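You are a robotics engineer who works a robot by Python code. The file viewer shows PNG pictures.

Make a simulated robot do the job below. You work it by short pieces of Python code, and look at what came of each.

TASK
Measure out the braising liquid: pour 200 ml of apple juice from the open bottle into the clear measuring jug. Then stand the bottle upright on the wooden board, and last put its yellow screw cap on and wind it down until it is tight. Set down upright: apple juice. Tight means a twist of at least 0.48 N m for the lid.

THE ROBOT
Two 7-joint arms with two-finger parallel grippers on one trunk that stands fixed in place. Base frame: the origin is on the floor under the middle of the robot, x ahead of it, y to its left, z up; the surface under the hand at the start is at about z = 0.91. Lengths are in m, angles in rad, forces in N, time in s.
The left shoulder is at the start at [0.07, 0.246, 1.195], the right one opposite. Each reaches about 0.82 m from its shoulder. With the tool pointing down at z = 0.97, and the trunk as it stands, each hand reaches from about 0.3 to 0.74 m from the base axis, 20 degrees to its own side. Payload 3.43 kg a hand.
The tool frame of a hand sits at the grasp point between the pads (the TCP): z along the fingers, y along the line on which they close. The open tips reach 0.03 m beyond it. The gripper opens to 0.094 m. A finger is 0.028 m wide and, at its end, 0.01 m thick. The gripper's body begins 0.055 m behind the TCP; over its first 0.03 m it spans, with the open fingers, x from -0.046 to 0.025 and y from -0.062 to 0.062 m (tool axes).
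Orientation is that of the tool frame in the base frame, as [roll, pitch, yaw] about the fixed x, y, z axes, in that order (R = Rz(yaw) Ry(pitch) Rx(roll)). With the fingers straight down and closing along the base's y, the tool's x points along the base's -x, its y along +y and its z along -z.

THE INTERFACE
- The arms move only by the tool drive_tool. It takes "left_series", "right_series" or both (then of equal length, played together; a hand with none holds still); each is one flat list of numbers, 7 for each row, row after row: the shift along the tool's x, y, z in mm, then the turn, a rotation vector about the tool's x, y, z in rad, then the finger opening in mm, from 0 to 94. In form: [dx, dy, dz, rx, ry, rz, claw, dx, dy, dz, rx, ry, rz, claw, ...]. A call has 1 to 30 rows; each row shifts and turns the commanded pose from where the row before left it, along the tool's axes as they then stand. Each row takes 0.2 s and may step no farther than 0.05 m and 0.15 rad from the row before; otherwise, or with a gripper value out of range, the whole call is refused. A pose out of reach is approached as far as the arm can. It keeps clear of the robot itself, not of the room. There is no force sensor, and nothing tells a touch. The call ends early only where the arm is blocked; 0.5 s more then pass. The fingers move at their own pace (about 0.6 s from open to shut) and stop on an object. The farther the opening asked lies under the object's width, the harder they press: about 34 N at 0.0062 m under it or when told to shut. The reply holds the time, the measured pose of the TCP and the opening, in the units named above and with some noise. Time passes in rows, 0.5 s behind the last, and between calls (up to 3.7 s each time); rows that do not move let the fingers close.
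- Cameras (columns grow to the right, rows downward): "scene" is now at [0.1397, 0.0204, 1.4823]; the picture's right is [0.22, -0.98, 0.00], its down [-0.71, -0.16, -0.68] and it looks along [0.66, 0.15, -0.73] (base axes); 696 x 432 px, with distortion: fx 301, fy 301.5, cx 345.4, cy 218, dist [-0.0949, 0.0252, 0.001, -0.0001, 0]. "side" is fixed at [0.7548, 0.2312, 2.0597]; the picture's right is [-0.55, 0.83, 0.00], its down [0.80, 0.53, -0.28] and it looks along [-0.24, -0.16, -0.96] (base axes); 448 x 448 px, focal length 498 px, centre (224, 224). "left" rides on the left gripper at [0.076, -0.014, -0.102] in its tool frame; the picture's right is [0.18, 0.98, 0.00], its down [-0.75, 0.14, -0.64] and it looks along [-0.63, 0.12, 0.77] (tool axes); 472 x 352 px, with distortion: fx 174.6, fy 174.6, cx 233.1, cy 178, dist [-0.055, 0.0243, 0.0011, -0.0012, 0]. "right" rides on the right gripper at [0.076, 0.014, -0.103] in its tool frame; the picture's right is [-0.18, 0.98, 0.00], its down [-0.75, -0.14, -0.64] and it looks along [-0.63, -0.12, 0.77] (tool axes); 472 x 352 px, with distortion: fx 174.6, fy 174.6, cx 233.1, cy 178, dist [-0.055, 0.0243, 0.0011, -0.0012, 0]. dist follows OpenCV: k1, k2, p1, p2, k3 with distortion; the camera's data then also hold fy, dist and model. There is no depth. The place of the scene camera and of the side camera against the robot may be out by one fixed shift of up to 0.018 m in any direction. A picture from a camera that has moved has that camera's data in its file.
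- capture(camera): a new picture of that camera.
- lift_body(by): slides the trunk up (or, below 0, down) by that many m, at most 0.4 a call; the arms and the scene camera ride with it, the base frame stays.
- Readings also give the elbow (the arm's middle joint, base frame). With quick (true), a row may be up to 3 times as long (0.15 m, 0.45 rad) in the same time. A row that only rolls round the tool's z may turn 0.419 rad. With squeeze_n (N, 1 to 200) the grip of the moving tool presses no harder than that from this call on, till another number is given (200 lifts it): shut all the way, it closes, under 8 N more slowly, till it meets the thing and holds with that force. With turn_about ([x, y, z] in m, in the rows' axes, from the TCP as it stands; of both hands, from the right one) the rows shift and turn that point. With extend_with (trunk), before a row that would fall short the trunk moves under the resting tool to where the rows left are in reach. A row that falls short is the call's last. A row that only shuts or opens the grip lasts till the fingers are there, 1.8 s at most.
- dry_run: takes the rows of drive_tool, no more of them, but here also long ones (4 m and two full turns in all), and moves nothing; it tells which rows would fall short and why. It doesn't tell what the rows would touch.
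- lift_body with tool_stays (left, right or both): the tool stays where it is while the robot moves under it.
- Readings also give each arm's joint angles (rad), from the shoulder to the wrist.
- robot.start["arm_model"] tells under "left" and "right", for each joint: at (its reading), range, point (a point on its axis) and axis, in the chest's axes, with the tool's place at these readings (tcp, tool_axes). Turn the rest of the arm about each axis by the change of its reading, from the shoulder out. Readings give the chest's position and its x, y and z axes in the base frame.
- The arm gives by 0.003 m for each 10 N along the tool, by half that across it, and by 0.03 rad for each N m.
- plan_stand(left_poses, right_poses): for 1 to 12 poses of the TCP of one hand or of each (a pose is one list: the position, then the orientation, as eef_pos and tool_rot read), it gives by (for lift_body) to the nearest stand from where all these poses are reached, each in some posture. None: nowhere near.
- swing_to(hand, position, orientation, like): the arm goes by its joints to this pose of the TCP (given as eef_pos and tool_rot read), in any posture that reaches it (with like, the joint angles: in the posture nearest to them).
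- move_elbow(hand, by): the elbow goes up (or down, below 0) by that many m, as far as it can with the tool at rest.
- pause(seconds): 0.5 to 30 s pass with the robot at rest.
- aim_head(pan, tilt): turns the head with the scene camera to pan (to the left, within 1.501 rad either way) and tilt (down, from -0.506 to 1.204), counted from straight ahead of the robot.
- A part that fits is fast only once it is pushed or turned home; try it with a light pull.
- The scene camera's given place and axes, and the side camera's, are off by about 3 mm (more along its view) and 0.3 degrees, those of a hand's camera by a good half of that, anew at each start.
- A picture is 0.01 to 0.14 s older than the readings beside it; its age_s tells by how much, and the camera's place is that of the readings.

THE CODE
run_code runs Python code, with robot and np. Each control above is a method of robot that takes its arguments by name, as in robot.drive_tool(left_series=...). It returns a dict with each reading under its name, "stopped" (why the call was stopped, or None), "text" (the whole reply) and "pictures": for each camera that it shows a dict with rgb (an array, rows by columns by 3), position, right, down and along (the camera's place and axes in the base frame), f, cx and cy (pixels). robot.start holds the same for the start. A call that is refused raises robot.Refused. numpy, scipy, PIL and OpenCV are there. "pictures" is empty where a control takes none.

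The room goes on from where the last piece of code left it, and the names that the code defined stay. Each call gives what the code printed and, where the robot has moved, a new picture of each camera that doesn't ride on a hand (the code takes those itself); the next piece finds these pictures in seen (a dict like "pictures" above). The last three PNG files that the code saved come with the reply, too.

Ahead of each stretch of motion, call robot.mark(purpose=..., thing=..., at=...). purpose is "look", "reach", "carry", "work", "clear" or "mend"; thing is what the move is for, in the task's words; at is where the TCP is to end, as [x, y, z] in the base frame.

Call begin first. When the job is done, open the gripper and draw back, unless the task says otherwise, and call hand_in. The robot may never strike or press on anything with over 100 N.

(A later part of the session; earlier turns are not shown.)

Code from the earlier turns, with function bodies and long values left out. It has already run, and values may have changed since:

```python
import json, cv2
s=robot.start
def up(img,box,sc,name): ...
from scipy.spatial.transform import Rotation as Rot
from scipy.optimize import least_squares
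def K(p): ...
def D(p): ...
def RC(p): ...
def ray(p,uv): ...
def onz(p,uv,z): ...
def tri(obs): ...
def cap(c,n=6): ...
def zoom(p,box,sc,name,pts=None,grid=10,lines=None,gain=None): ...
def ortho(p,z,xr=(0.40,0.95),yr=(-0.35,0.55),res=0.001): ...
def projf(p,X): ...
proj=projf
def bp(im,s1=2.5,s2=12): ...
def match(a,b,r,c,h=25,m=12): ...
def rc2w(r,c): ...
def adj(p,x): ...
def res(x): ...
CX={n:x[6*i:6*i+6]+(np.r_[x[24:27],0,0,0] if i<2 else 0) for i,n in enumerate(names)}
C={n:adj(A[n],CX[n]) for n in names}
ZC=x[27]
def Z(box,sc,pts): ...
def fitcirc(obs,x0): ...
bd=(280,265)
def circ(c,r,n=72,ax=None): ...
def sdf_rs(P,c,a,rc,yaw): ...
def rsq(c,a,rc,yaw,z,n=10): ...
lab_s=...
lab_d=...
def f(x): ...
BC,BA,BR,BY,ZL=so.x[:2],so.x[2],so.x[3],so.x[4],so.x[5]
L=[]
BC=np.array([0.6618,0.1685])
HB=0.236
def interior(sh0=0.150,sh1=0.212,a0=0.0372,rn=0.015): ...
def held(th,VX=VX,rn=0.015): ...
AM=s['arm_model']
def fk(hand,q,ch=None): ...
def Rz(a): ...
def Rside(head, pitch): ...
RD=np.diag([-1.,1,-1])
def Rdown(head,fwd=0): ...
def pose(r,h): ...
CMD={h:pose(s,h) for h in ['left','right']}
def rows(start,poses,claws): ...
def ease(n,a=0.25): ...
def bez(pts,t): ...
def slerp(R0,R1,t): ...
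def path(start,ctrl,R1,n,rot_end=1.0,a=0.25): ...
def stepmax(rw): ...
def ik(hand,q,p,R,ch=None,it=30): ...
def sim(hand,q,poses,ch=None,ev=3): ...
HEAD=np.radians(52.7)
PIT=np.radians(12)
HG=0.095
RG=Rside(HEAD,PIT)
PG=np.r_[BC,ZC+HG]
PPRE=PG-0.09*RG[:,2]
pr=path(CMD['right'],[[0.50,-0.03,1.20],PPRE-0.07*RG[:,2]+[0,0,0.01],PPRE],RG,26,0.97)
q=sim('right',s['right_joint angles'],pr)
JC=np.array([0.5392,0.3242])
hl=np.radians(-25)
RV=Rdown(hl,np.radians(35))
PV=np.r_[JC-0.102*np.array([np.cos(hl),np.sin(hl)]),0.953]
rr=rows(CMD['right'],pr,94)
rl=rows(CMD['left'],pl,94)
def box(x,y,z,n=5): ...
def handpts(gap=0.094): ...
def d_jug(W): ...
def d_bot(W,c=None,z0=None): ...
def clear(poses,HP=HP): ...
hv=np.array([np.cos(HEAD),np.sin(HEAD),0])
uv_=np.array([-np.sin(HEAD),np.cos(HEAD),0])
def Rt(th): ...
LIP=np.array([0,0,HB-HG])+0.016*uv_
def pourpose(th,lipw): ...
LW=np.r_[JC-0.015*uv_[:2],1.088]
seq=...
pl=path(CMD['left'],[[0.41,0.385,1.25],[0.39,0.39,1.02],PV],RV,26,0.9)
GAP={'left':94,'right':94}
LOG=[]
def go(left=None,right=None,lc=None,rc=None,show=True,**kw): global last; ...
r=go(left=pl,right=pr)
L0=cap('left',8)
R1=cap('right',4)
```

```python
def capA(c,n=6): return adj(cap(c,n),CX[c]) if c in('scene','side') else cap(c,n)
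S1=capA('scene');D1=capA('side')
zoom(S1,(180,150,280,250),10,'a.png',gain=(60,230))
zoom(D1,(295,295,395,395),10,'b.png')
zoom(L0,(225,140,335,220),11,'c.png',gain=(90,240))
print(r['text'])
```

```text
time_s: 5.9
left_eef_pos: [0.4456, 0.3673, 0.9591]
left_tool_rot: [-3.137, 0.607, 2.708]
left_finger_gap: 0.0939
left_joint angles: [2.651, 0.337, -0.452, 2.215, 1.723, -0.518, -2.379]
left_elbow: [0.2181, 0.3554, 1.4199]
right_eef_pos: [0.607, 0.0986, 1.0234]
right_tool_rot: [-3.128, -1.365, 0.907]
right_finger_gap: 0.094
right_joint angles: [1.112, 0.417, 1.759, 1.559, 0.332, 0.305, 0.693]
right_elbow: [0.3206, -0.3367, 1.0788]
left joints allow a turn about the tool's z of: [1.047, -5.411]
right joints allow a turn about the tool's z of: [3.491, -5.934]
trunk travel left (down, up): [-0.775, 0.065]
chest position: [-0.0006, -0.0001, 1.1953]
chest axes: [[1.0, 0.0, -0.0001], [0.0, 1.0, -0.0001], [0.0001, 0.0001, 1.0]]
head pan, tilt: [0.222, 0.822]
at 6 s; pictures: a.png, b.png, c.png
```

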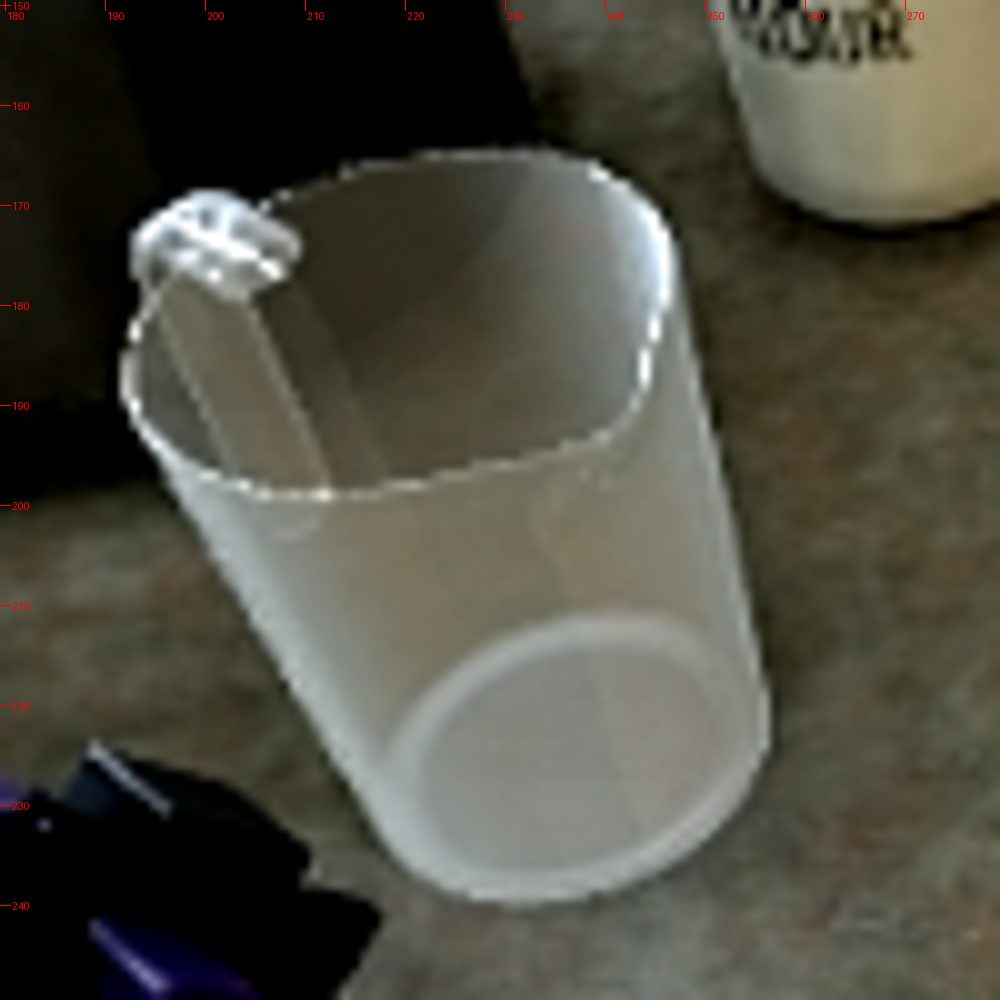

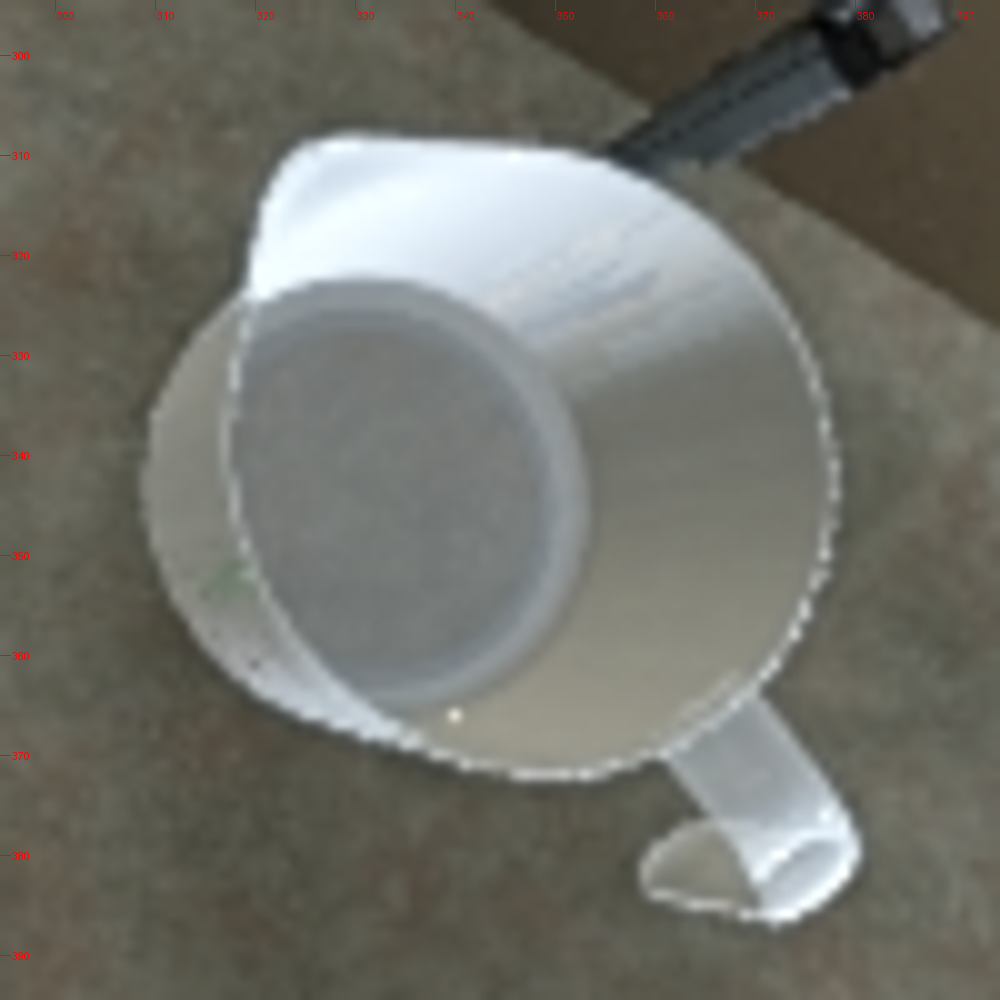

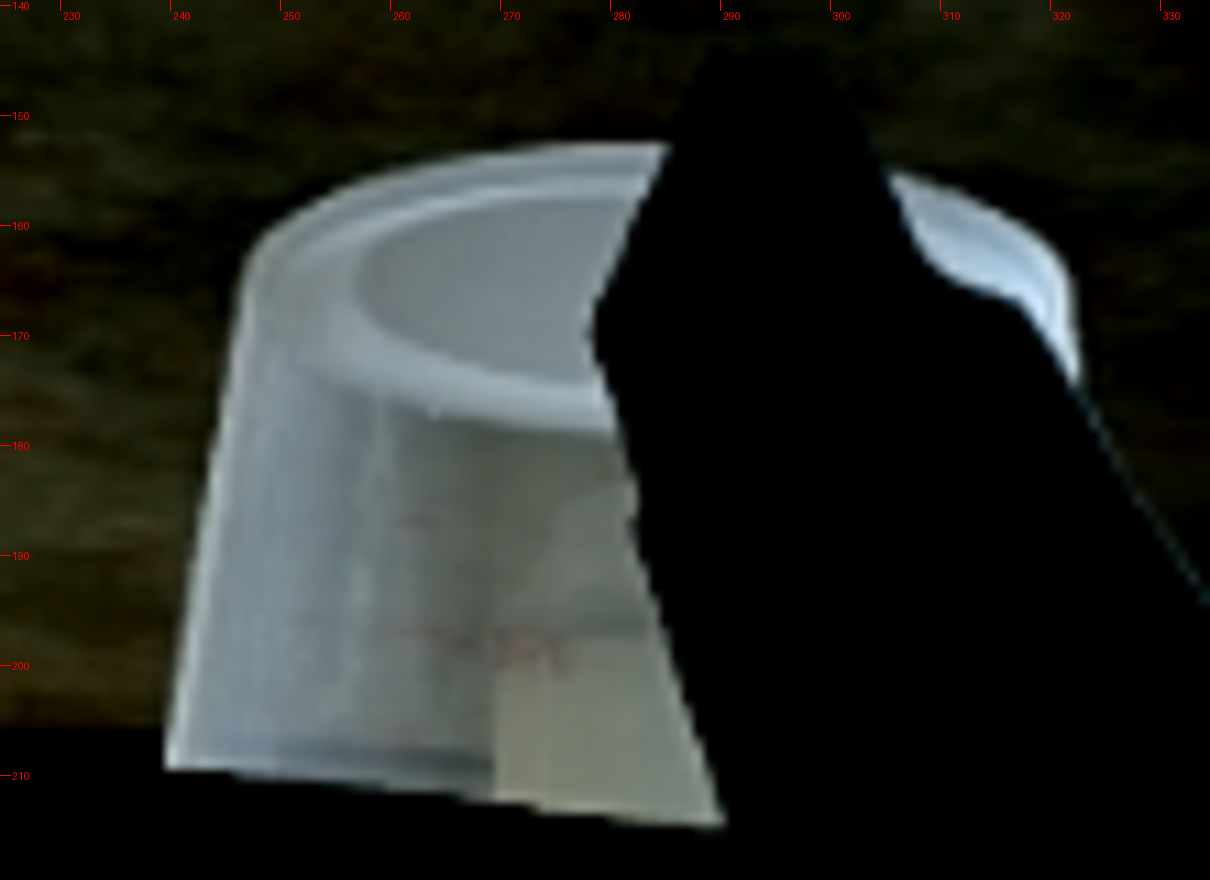

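```python
rim1=fitcirc([(S1,Z((180,150),10,[(350,172),(430,153),(510,151),(590,168),(655,215),(145,315),(125,380),(150,435),(230,480),(320,495),(410,487)])),
 (D1,Z((295,295),10,[(640,172),(740,250),(810,370),(836,480),(805,620),(660,755),(560,777),(450,760),(350,700),(260,590),(228,450)]))],[.58,.39,1.06,.058]);print('rim',rim1)
fo1=fitcirc([(S1,Z((180,150),10,[(390,750),(440,680),(530,627),(620,611),(700,630)])),
 (D1,Z((295,295),10,[(280,290),(360,276),(470,300),(550,380),(588,500),(560,610),(490,675)]))],[.58,.39,.92,.045]);print('floor outer',fo1)
JC0=JC.copy(); JC1=rim1[0][:2]; print('moved',JC1-JC0,np.linalg.norm(JC1-JC0))
h0=onz(C['side'],Z(bd,11,[(800,885)])[0],1.05); h1=onz(D1,Z((295,295),10,[(822,890)])[0],1.05)
print('handle dir',np.degrees(np.arctan2(*(h0[:2]-JC0)[::-1])),np.degrees(np.arctan2(*(h1[:2]-JC1)[::-1])))
L0=cap('left',24)
def redmap(p,box,sc,name,k=12):
    x0,y0,x1,y1=box; f=p['rgb'].astype(np.float32); rg=f[...,0]-f[...,1]
    rg=rg-cv2.GaussianBlur(rg,(0,0),5); im=np.clip(128+k*rg,0,255).astype(np.uint8)
    q=dict(p);q['rgb']=np.dstack([im]*3); return zoom(q,box,sc,name)
redmap(L0,(235,165,300,220),16,'a.png',k=14)
zoom(L0,(235,145,325,220),13,'b.png',lines=[(proj(L0,circ([*JC1,z],r_)),(255,0,0)) for z,r_ in[(ZC,.0495),(0.9107,.0479),(0.9094,.0408)]])
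R1=cap('right',10)
zoom(R1,(45,45,175,165),8,'c.png',gain=(40,200))
```

```text
rim (array([0.5751, 0.3986, 1.0546, 0.0593]), np.float64(0.0007658496341990455))
floor outer (array([0.574 , 0.3976, 0.9131, 0.0472]), np.float64(0.0005232747174756332))
moved [0.0359 0.0744] 0.08260199299456505
handle dir 66.7640238541616 66.41718951025983
at 6 s; pictures: a.png, b.png, c.png
```

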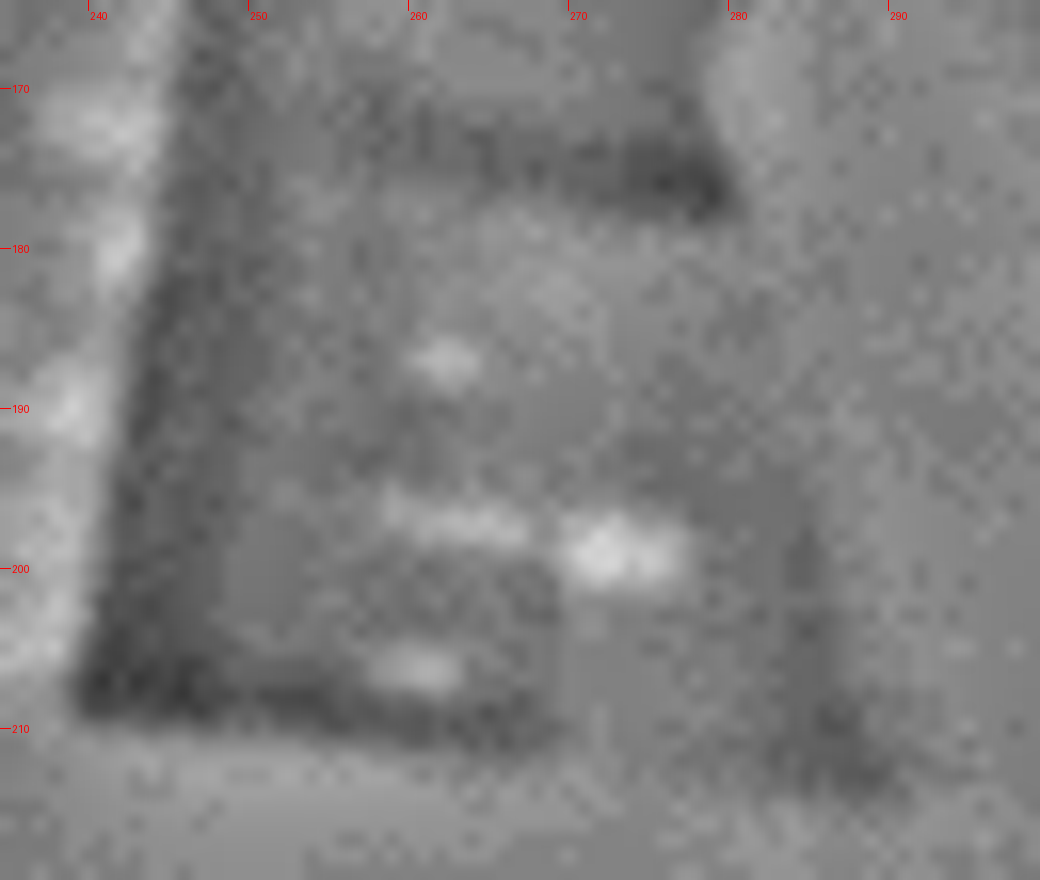

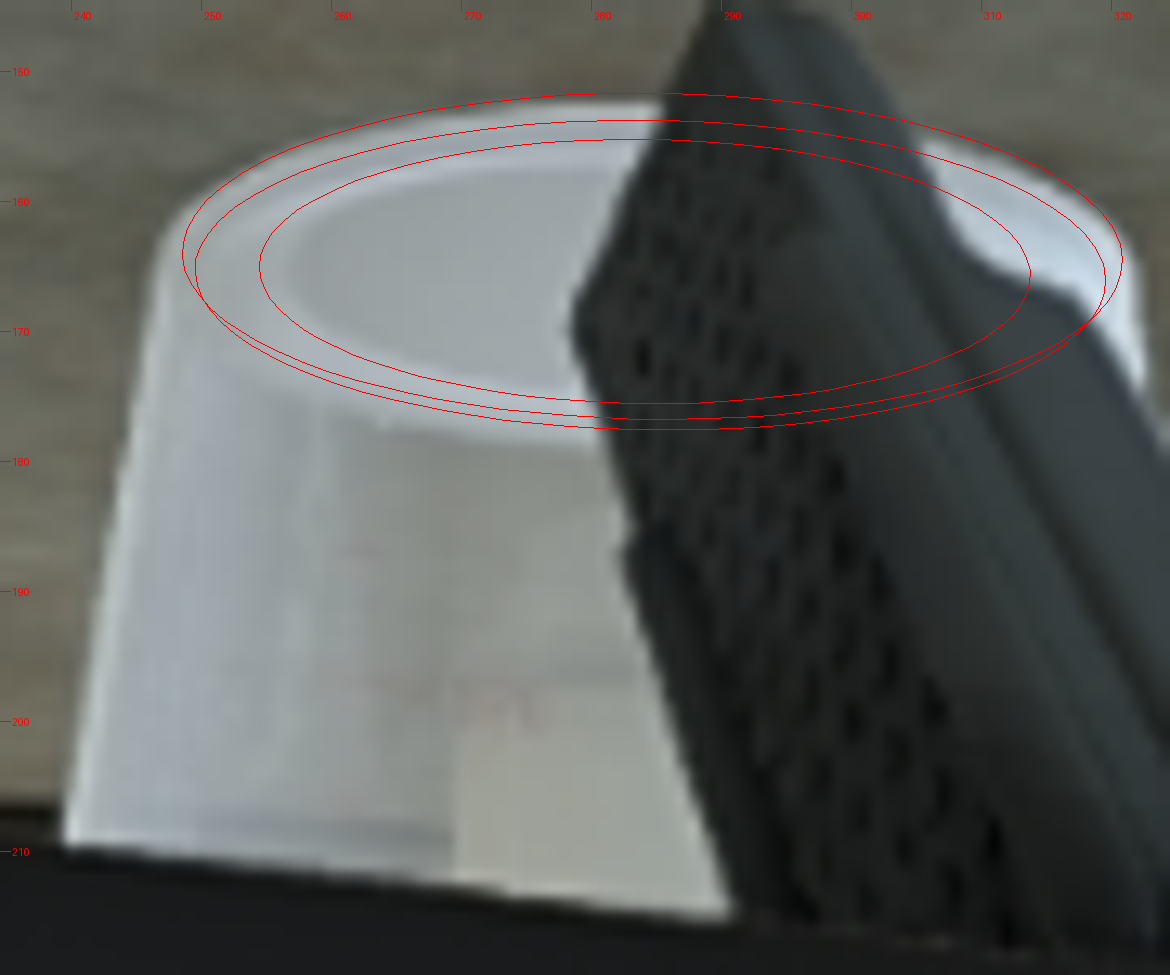

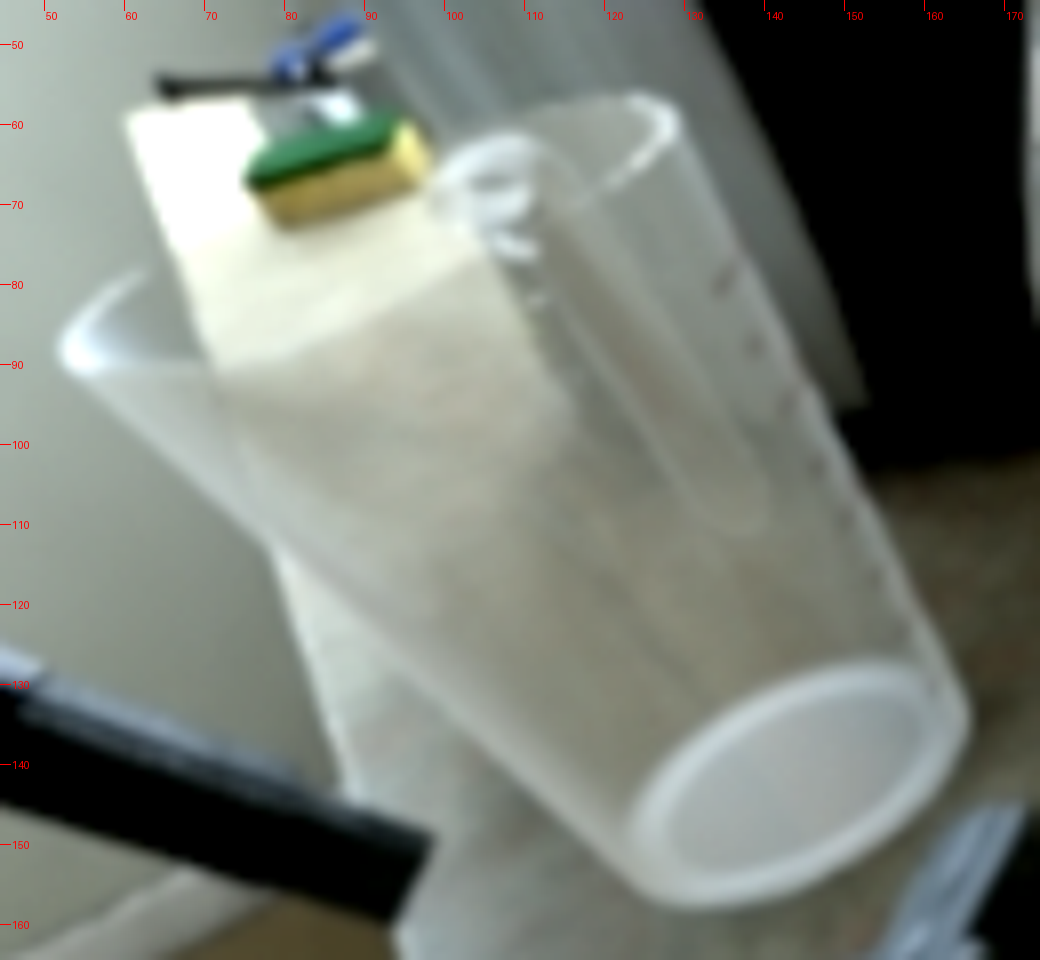

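```python
JC=np.array([0.5747,0.3982])
def onjug(p,uv,far=True,c=None,r0=0.0500,k=0.062):
    c=JC if c is None else c
    d=ray(p,uv);o=np.array(p['position']); t=np.linspace(0.05,1.4,27001); W=o+t[:,None]*d
    f=np.hypot(*(W[:,:2]-c).T)-(r0+k*(W[:,2]-ZC)); i=np.where(np.diff(np.sign(f))!=0)[0]
    return W[i[-1] if far else i[0]] if len(i) else None
for uv in [(262.2,187.0),(263.5,197.3),(273,199),(260.7,206.4)]:
    for far in (True,False):
        w=onjug(L0,uv,far); print(uv,far,round(w[2]-ZC,4),round(np.degrees(np.arctan2(*(w[:2]-JC)[::-1]))),end='   ')
    print()
zoom(R1,(165,0,285,200),6,'a.png',gain=(30,200))
zoom(S1,(300,122,400,262),8,'b.png',lines=[(proj(S1,l),(255,0,0)) for l in L[:2]+L[3:]])
def fingerlines(p,P,R,gap):
    out=[]
    for sg in(1,-1):
        q=np.array([[-.014,sg*gap/2,-.03],[-.014,sg*gap/2,.03],[.014,sg*gap/2,.03],[.014,sg*gap/2,-.03]])
        out.append((proj(p,q@R.T+P),(0,255,0)))
        q=np.array([[-.014,sg*gap/2,.03],[-.014,sg*(gap/2+.01),.03],[.014,sg*(gap/2+.01),.03],[.014,sg*gap/2,.03]])
        out.append((proj(p,q@R.T+P),(0,255,0)))
    return out
zoom(D1,(160,220,260,345),9,'c.png',lines=fingerlines(D1,*pose(last,'right'),.094)+[(proj(D1,L[1]),(255,0,0))])
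```

```text
(262.2, 187.0) True 0.0219 -40   (262.2, 187.0) False 0.0435 -157   
(263.5, 197.3) True 0.0384 -35   (263.5, 197.3) False 0.0556 -160   
(273, 199) True 0.039 -17   (273, 199) False 0.0573 -172   
(260.7, 206.4) True 0.0538 -39   (260.7, 206.4) False 0.0658 -158
at 6 s; pictures: a.png, b.png, c.png
```

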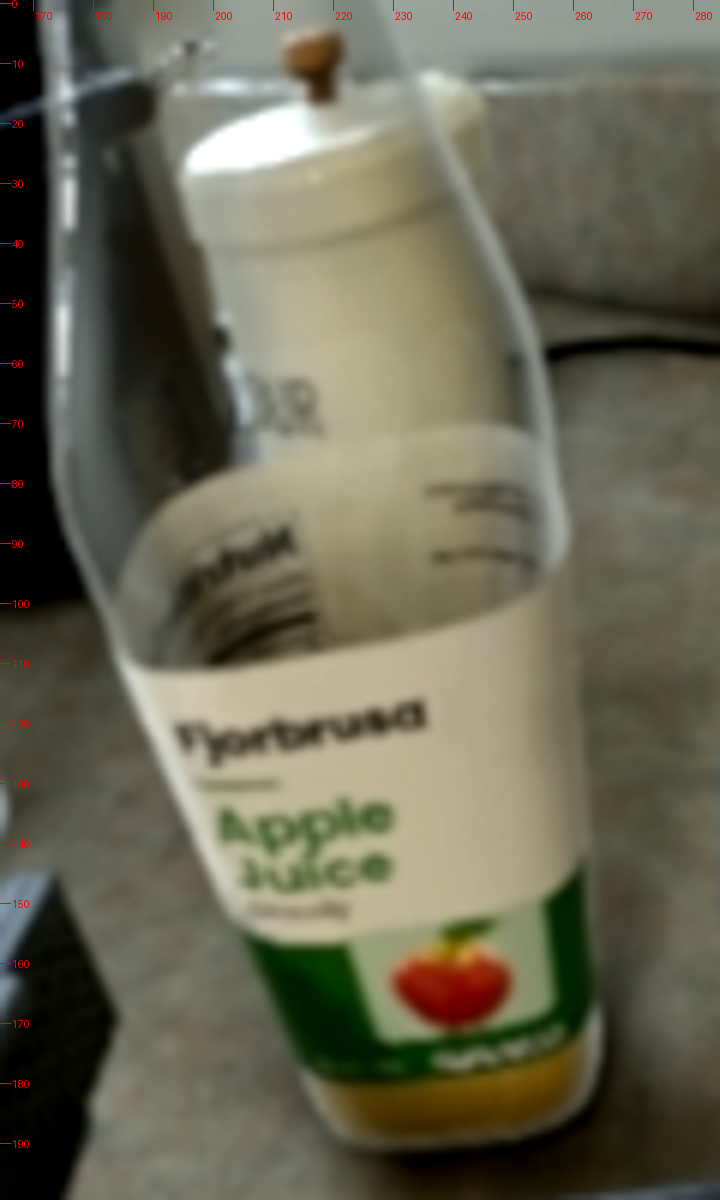

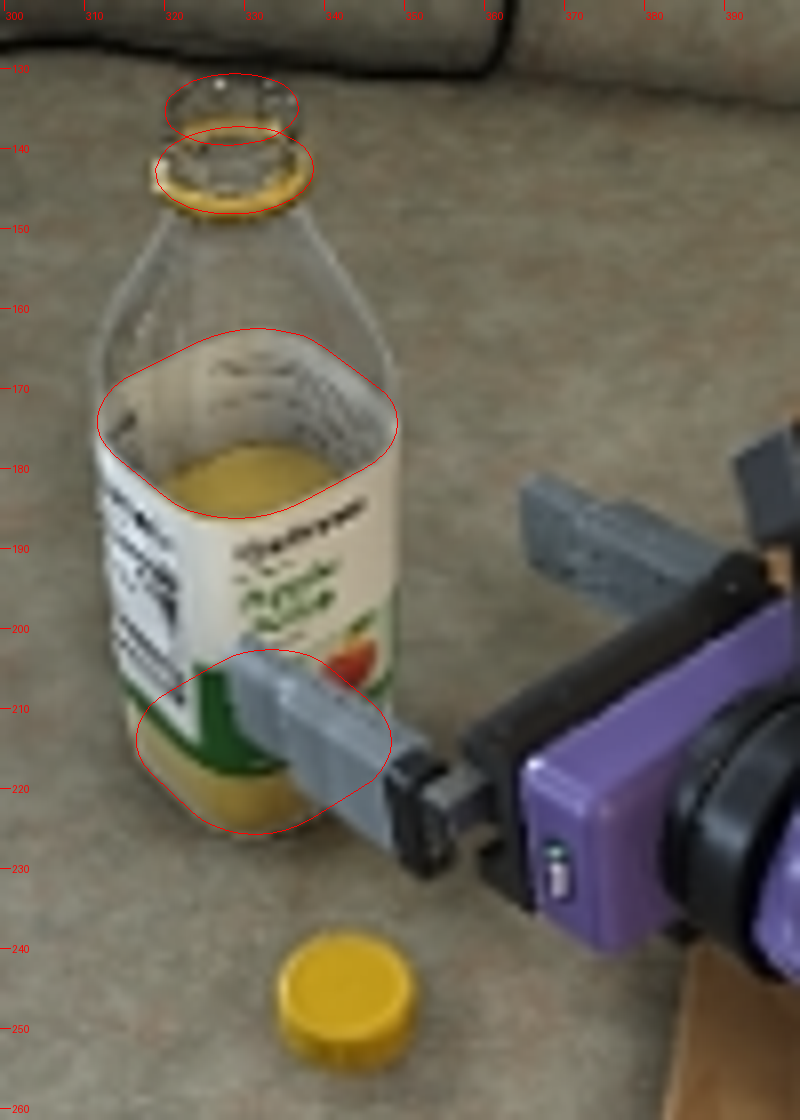

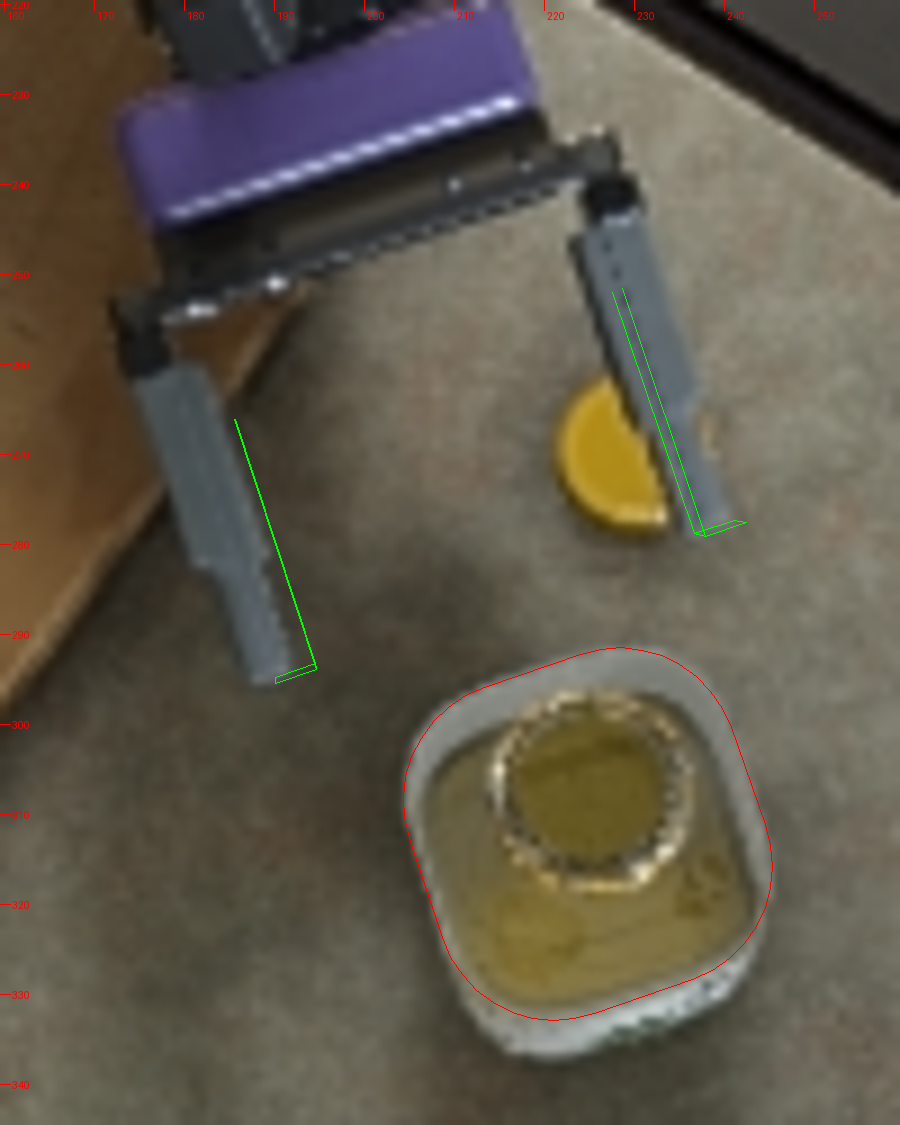

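```python
lab_r=Z((165,0),6,[(120,590),(160,515),(240,470),(350,440),(480,423),(540,445),(567,530),(535,592),(450,628),(330,658),(210,672),(135,665)])
def f2(x):
    W=np.array([onz(C['scene'],u,x[5]) for u in lab_s]+[onz(C['side'],u,x[5]) for u in lab_d])
    W2=np.array([onz(R1,u,x[8]) for u in lab_r])
    return np.r_[sdf_rs(W,x[:2],x[2],x[3],x[4]),sdf_rs(W2,x[6:8],x[2],x[3],x[4]),0.1*(x[8]-x[5])]
so=least_squares(f2,[.662,.169,.038,.02,.92,1.044,.66,.17,1.044]);print(so.x,np.degrees(so.x[4]),np.std(so.fun))
so2=least_squares(lambda x:sdf_rs(np.array([onz(R1,u,1.044) for u in lab_r]),x[:2],x[2],x[3],x[4]),[.66,.17,.037,.02,.92]);print(so2.x,np.degrees(so2.x[4]))
print('knob',tri([(R1,(216.3,8.5)),(C['scene'],(262.3,116.3))]))
# fingertips of right hand in the scene picture
Pm,Rm=pose(last,'right')
zoom(S1,(320,170,410,245),12,'a.png',lines=fingerlines(S1,Pm,Rm,.094))
Pl,Rl=pose(last,'left')
zoom(S1,(175,215,260,285),12,'b.png',lines=fingerlines(S1,Pl,Rl,.094),gain=(0,150))
zoom(D1,(315,245,400,325),12,'c.png',lines=fingerlines(D1,Pl,Rl,.094),gain=(0,150))
```

```text
[0.6615 0.1682 0.038  0.0267 0.9176 1.0443 0.6612 0.1752 1.0414] 52.57547795924178 0.0007958282400908934
[0.6581 0.1699 0.0367 0.0261 0.9074] 51.98749931775276
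knob (array([0.8331, 0.4077, 1.0704]), [array([ 0.33, -0.82]), array([-0.2 ,  0.45])])
at 6 s; pictures: a.png, b.png, c.png
```

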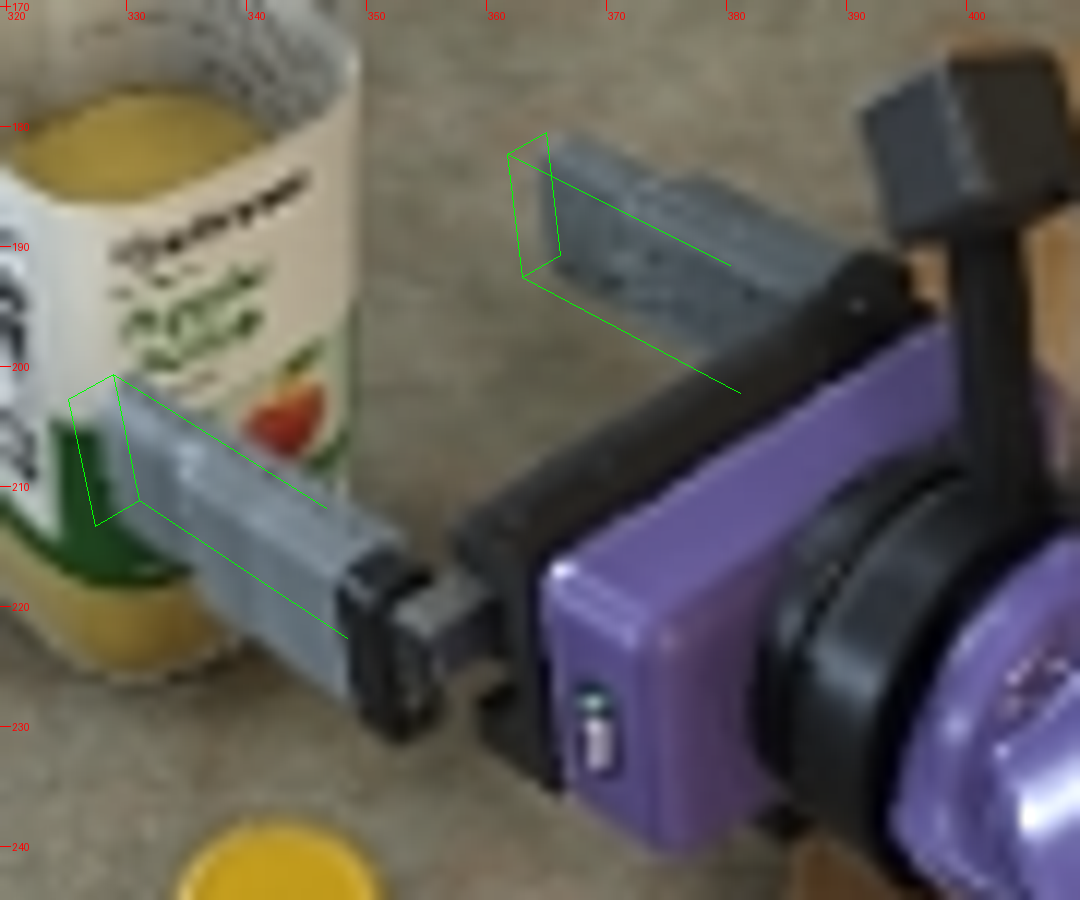

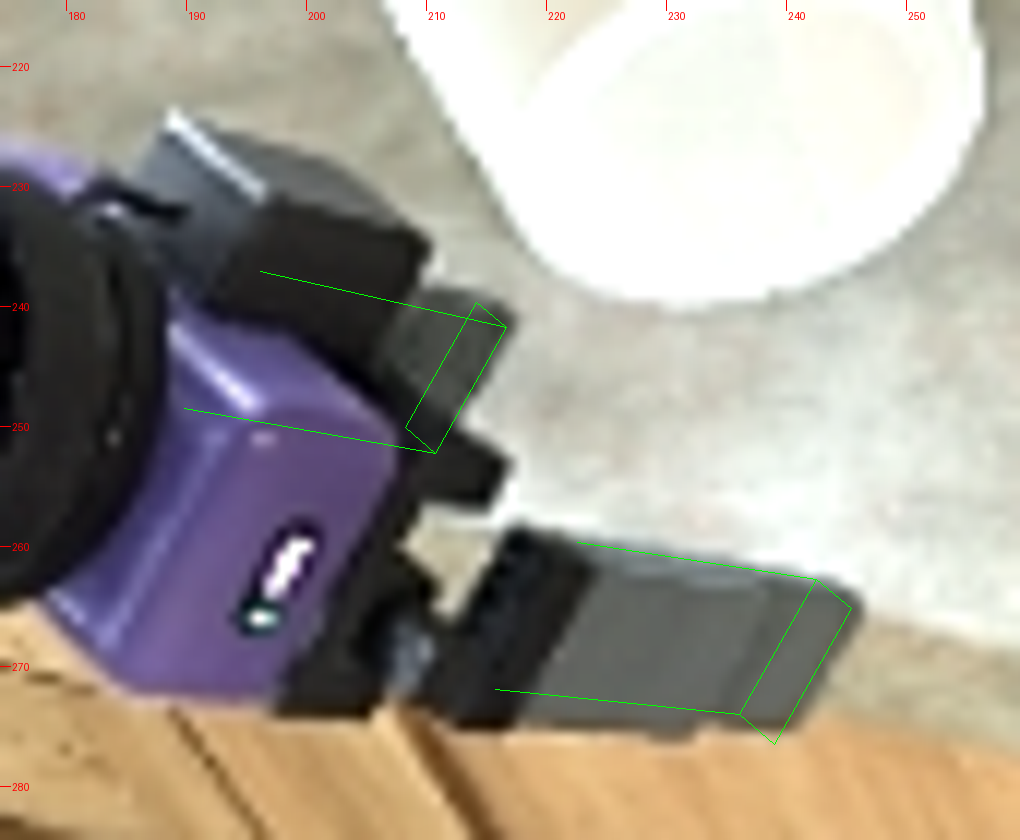

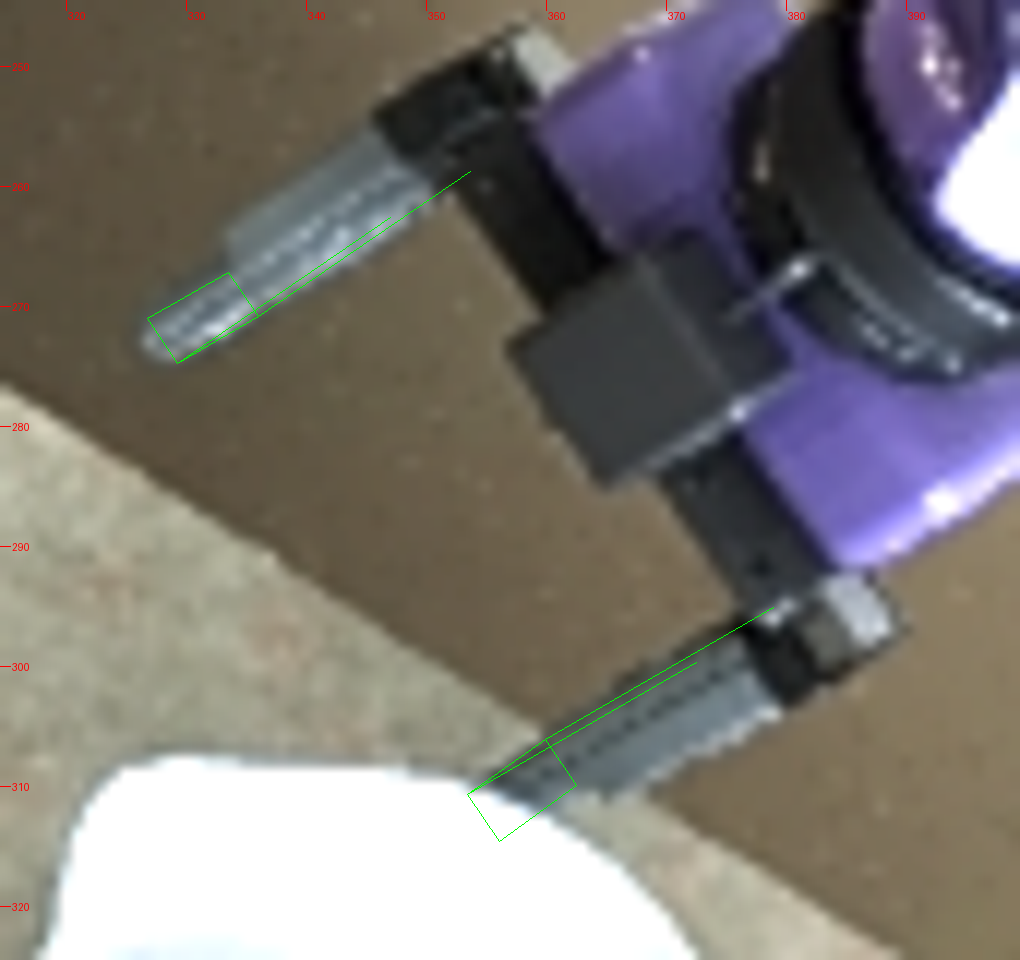

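```python
OFFR=np.array([-0.0023,0.004]); BCr=BC+OFFR; JCr=JC+OFFR
HEAD=np.radians(52.4); PIT=np.radians(3); HG=0.086
RG=Rside(HEAD,PIT); PG=np.r_[BCr,ZC+HG]
def axes(h): return np.array([np.cos(h),np.sin(h),0]),np.array([-np.sin(h),np.cos(h),0])
def bpose(h,th,lipw):
    hv,u=axes(h); T=Rot.from_rotvec(-hv*th).as_matrix()
    return lipw-T@(np.array([0,0,HB-HG])+0.016*u), T@Rside(h,PIT)
qr=np.array(last['right_joint angles'])
for hd in [22,28,34]:
  for off in [0.012,0.02,0.028]:
    h=np.radians(hd); hv,u=axes(h)
    dirn=np.radians(-90+hd-10); LW=np.r_[JCr+off*np.array([np.cos(dirn),np.sin(dirn)]),1.087]
    seq=[(PG,RG),(PG+[0,0,.04],RG),bpose(h,np.radians(35),LW-0.08*u+[0,0,.09]),bpose(h,np.radians(70),LW-0.01*u+[0,0,.035]),bpose(h,np.radians(83),LW),bpose(h,np.radians(94),LW)]
    t=robot.dry_run(right_series=rows(CMD['right'],seq,94))['text']
    p,R=seq[-2]; w=p-0.19*R[:,2]; rho=np.hypot(w[0]-.069,w[2]-1.195); mar=0.336-np.hypot(rho-0.268,w[1]+0.132)
    print(hd,off,p.round(3),'margin',round(mar,4),t[:300])
```

```text
22 0.012 [0.631 0.251 1.085] margin -0.0101 every row is in reach
22 0.02 [0.633 0.243 1.085] margin -0.0034 every row is in reach
22 0.028 [0.635 0.235 1.085] margin 0.0031 every row is in reach
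28 0.012 [0.647 0.258 1.085] margin -0.0087 every row is in reach
28 0.02 [0.649 0.25  1.085] margin -0.0029 every row is in reach
28 0.028 [0.652 0.242 1.085] margin 0.0027 every row is in reach
34 0.012 [0.662 0.266 1.085] margin -0.0118 every row is in reach
34 0.02 [0.665 0.259 1.085] margin -0.0071 every row is in reach
34 0.028 [0.668 0.252 1.085] margin -0.0026 every row is in reach
at 6 s; pictures: scene, side
```

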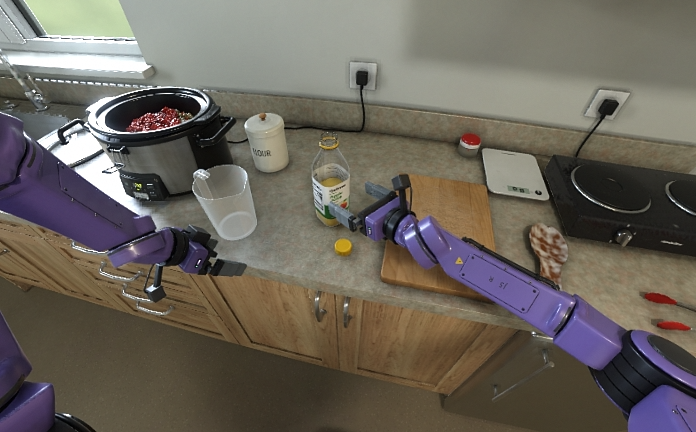

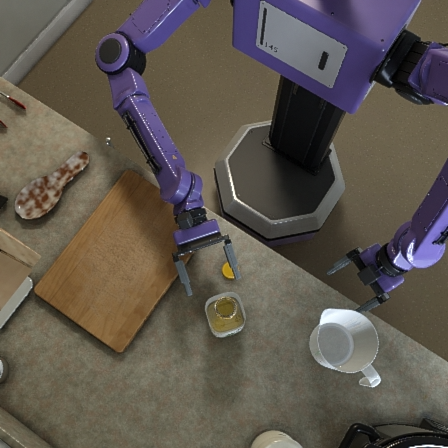

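```python
HP_=np.radians(28); hv,u=axes(HP_)
dirn=np.radians(-75); LW=np.r_[JCr+0.016*np.array([np.cos(dirn),np.sin(dirn)]),1.087]
def bottlepts():
    P=[]
    for h in np.linspace(0,HB,40):
        t=np.clip((h-.150)/.062,0,1); w=0.7*t+0.3*t*t*(3-2*t); a=0.038+(0.0175-0.038)*w
        if 0.213<h<0.223: a=0.021
        P.append(rsq(np.zeros(2),a,min(a,0.026),HEAD,h-HG,4))
    return np.vstack(P)@RG
BP=bottlepts()   # in tool frame
def d_jug(W):
    c=JCr; r=np.hypot(*(W[:,:2]-c).T); an=np.arctan2(*(W[:,:2]-c).T[::-1])
    zz=np.clip(W[:,2],ZC,1.057); rj=0.0505+(zz-ZC)*0.06
    rj=rj+0.016*np.exp(-((an+1.98)/0.35)**2)*np.clip((zz-1.0)/0.056,0,1)+0.045*(np.abs(an-1.16)<0.25)
    return np.hypot(np.maximum(r-rj,0),np.maximum(W[:,2]-1.057,0)).min()
PT,RT=bpose(HP_,np.radians(72),LW+[0,0,0.018]-0.003*u)
def carry(n=24):
    out=[]
    for t in ease(n,0.25):
        th=np.radians(72)*np.clip((t-0.2)/0.8,0,1)**1.25
        h=HEAD+(HP_-HEAD)*np.clip((t-0.1)/0.8,0,1)
        p=bez([PG,PG+[0,0,.075],PT+[0.005,-0.035,0.012],PT],t)
        out.append((p,bpose(h,th,LW)[1]))
    return out
cp=carry()
tilt=[bpose(HP_,np.radians(a),LW+[0,0,0.018*max(0,(82-a)/10)]) for a in [76,80,84,88,92,96]]
appr=path(CMD['right'],[PG-0.06*RG[:,2]+[0,0,0.004],PG-0.03*RG[:,2],PG],RG,9,0.6,a=0.35)
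q_=sim('right',qr,appr);print();q_=sim('right',q_,cp);print();q_=sim('right',q_,tilt,ev=1)
print(PT,stepmax(rows((PG,RG),cp,0)))
print([round(d_jug(BP@R.T+p),3) for p,R in cp+tilt]);print([round(d_jug(handpts(.076)@R.T+p),3) for p,R in cp+tilt])
print([round((BP@R.T+p)[:,2].min()-ZC,3) for p,R in cp+tilt])
print('fingers to bottle',[round(d_bot(handpts()@R.T+p,c=BCr),4) for p,R in appr])
```

```text
0 [1.1  0.4  1.77 1.53 0.32 0.29 0.69] 0.0 [ 0.32 -0.33  1.07]
3 [0.97 0.24 1.89 1.33 0.21 0.15 0.69] 0.0 [ 0.31 -0.29  1.04]
6 [0.97 0.06 1.92 1.07 0.2  0.   0.71] 0.0 [ 0.32 -0.24  1.04]
8 [ 1.    0.02  1.91  0.99  0.22 -0.03  0.72] 0.0001 [ 0.32 -0.22  1.05]

0 [ 1.    0.02  1.91  1.    0.22 -0.02  0.72] 0.0 [ 0.32 -0.22  1.05]
3 [1.03 0.03 1.89 1.04 0.23 0.02 0.73] 0.0001 [ 0.32 -0.23  1.05]
6 [0.98 0.   2.01 1.11 0.09 0.19 0.64] 0.0 [ 0.32 -0.22  1.05]
9 [ 0.95 -0.07  2.09  1.13 -0.16  0.34  0.53] 0.0 [ 0.31 -0.2   1.04]
12 [ 0.95 -0.14  2.09  1.11 -0.41  0.48  0.43] 0.0 [ 0.31 -0.18  1.04]
15 [ 1.   -0.21  2.03  1.05 -0.61  0.62  0.33] 0.0 [ 0.31 -0.16  1.06]
18 [ 1.06 -0.3   1.94  0.93 -0.74  0.76  0.2 ] 0.0 [ 0.31 -0.13  1.07]
21 [ 1.1  -0.35  1.88  0.85 -0.77  0.79  0.09] 0.0 [ 0.31 -0.12  1.09]
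23 [ 1.11 -0.36  1.86  0.83 -0.77  0.79  0.06] 0.0 [ 0.31 -0.12  1.09]

0 [ 1.13 -0.36  1.84  0.83 -0.76  0.8  -0.  ] 0.0 [ 0.31 -0.12  1.09]
1 [ 1.14 -0.36  1.83  0.83 -0.75  0.81 -0.07] 0.0 [ 0.31 -0.12  1.09]
2 [ 1.16 -0.35  1.82  0.85 -0.73  0.82 -0.14] 0.0 [ 0.31 -0.12  1.1 ]
3 [ 1.19 -0.34  1.81  0.86 -0.69  0.84 -0.23] 0.0 [ 0.32 -0.12  1.1 ]
4 [ 1.21 -0.34  1.8   0.87 -0.66  0.85 -0.31] 0.0 [ 0.32 -0.12  1.11]
5 [ 1.24 -0.34  1.78  0.88 -0.63  0.86 -0.39] 0.0 [ 0.32 -0.12  1.12]
[0.6472 0.2538 1.0739] (np.float64(9.1), np.float64(0.101))
[np.float64(0.144), np.float64(0.144), np.float64(0.143), np.float64(0.143), np.float64(0.141), np.float64(0.14), np.float64(0.137), np.float64(0.133), np.float64(0.129), np.float64(0.124), np.float64(0.119), np.float64(0.113), np.float64(0.105), np.float64(0.097), np.float64(0.089), np.float64(0.079), np.float64(0.069), np.float64(0.06), np.float64(0.05), np.float64(0.041), np.float64(0.033), np.float64(0.027), np.float64(0.023), np.float64(0.02), np.float64(0.017), np.float64(0.015), np.float64(0.016), np.float64(0.019), np.float64(0.023), np.float64(0.026)]
[np.float64(0.13), np.float64(0.13), np.float64(0.129), np.float64(0.128), np.float64(0.127), np.float64(0.124), np.float64(0.121), np.float64(0.117), np.float64(0.113), np.float64(0.109), np.float64(0.105), np.float64(0.102), np.float64(0.098), np.float64(0.095), np.float64(0.092), np.float64(0.089), np.float64(0.084), np.float64(0.075), np.float64(0.063), np.float64(0.051), np.float64(0.042), np.float64(0.036), np.float64(0.032), np.float64(0.03), np.float64(0.027), np.float64(0.025), np.float64(0.026), np.float64(0.027), np.float64(0.029), np.float64(0.031)]
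[np.float64(0.002), np.float64(0.006), np.float64(0.012), np.float64(0.019), np.float64(0.027), np.float64(0.036), np.float64(0.043), np.float64(0.048), np.float64(0.053), np.float64(0.057), np.float64(0.061), np.float64(0.064), np.float64(0.068), np.float64(0.071), np.float64(0.074), np.float64(0.078), np.float64(0.082), np.float64(0.085), np.float64(0.09), np.float64(0.094), np.float64(0.097), np.float64(0.1), np.float64(0.101), np.float64(0.102), np.float64(0.111), np.float64(0.119), np.float64(0.132), np.float64(0.148), np.float64(0.159), np.float64(0.166)]
fingers to bottle [np.float64(0.0266), np.float64(0.0212), np.float64(0.0142), np.float64(0.0094), np.float64(0.0087), np.float64(0.0089), np.float64(0.009), np.float64(0.009), np.float64(0.009)]
at 6 s; pictures: none, as the robot has not moved
```

```python
robot.mark(purpose='reach',thing='apple juice',at=PG.tolist())
appr=path(CMD['right'],[PG-0.06*RG[:,2]+[0,0,0.004],PG-0.03*RG[:,2],PG],RG,7,0.6,a=0.35)
r=go(right=appr)
R2=cap('right',4);D2=capA('side',4);S2=capA('scene',4)
zoom(R2,(0,0,472,352),2,'a.png',grid=50)
zoom(D2,(175,265,275,355),9,'b.png',lines=[(proj(D2,L[1]),(255,0,0))])
```

```text
right [0.6601 0.1719 0.9944] err mm [ 0.6 -0.6 -0.4] rot err [ 0.0004 -0.0004  0.0019] gap 0.094 q [ 1.    0.02  1.91  1.    0.22 -0.02  0.71] elbow [0.319, -0.2247, 1.044]
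t 7.8 stopped None chest [-0.0006, -0.0001, 1.1953]
at 8 s; pictures: scene, side, a.png, b.png
```

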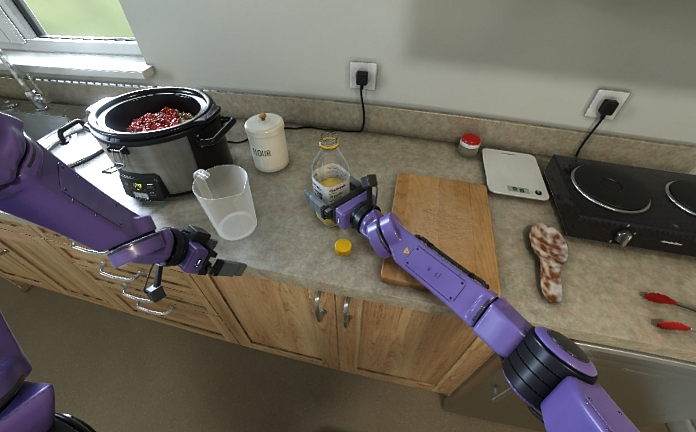

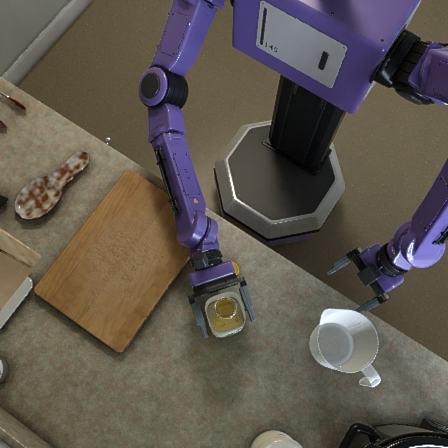

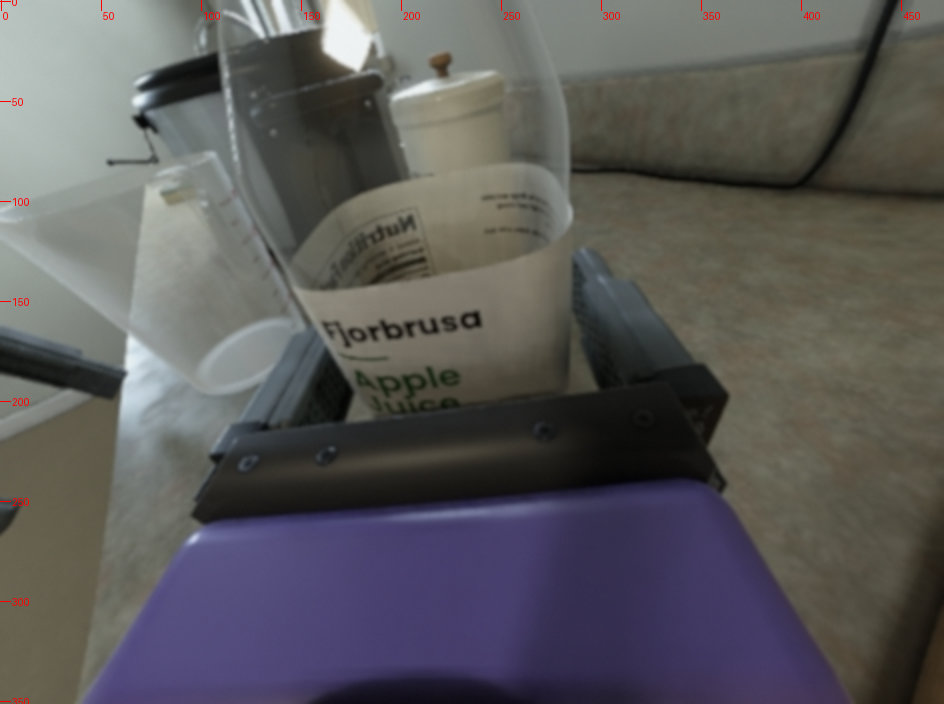

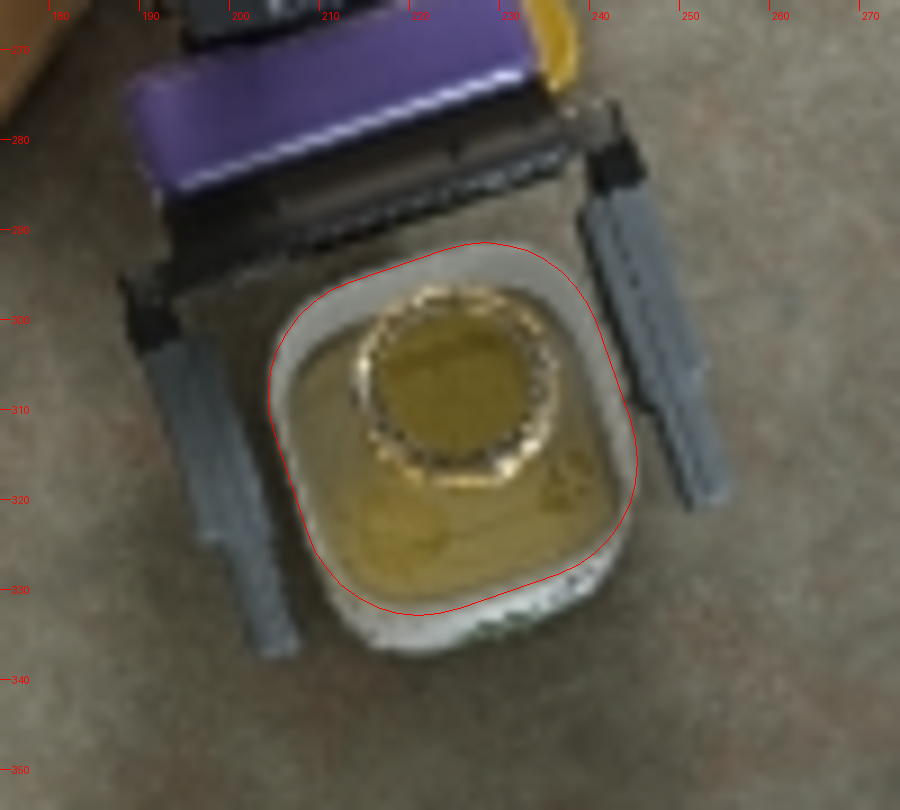

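```python
r=go(right=[CMD['right']],rc=60)
R3=cap('right',4);D3=capA('side',4);S3=capA('scene',4)
PGm,RGm=pose(r,'right')
zoom(R3,(0,0,472,352),2,'a.png',grid=50)
zoom(D3,(175,265,275,355),9,'b.png',lines=[(proj(D3,L[1]),(255,0,0))])
zoom(S3,(295,120,385,235),8,'c.png',lines=[(proj(S3,l),(255,0,0)) for l in L[1:]])
```

```text
right [0.6604 0.1719 0.9944] err mm [ 0.9 -0.6 -0.4] rot err [ 0.0008  0.0001 -0.001 ] gap 0.0777 q [ 1.    0.02  1.91  1.    0.22 -0.02  0.71] elbow [0.3185, -0.2247, 1.0459]
t 8.4 stopped None chest [-0.0006, -0.0002, 1.1954]
at 8 s; pictures: scene, side, a.png, b.png, c.png
```

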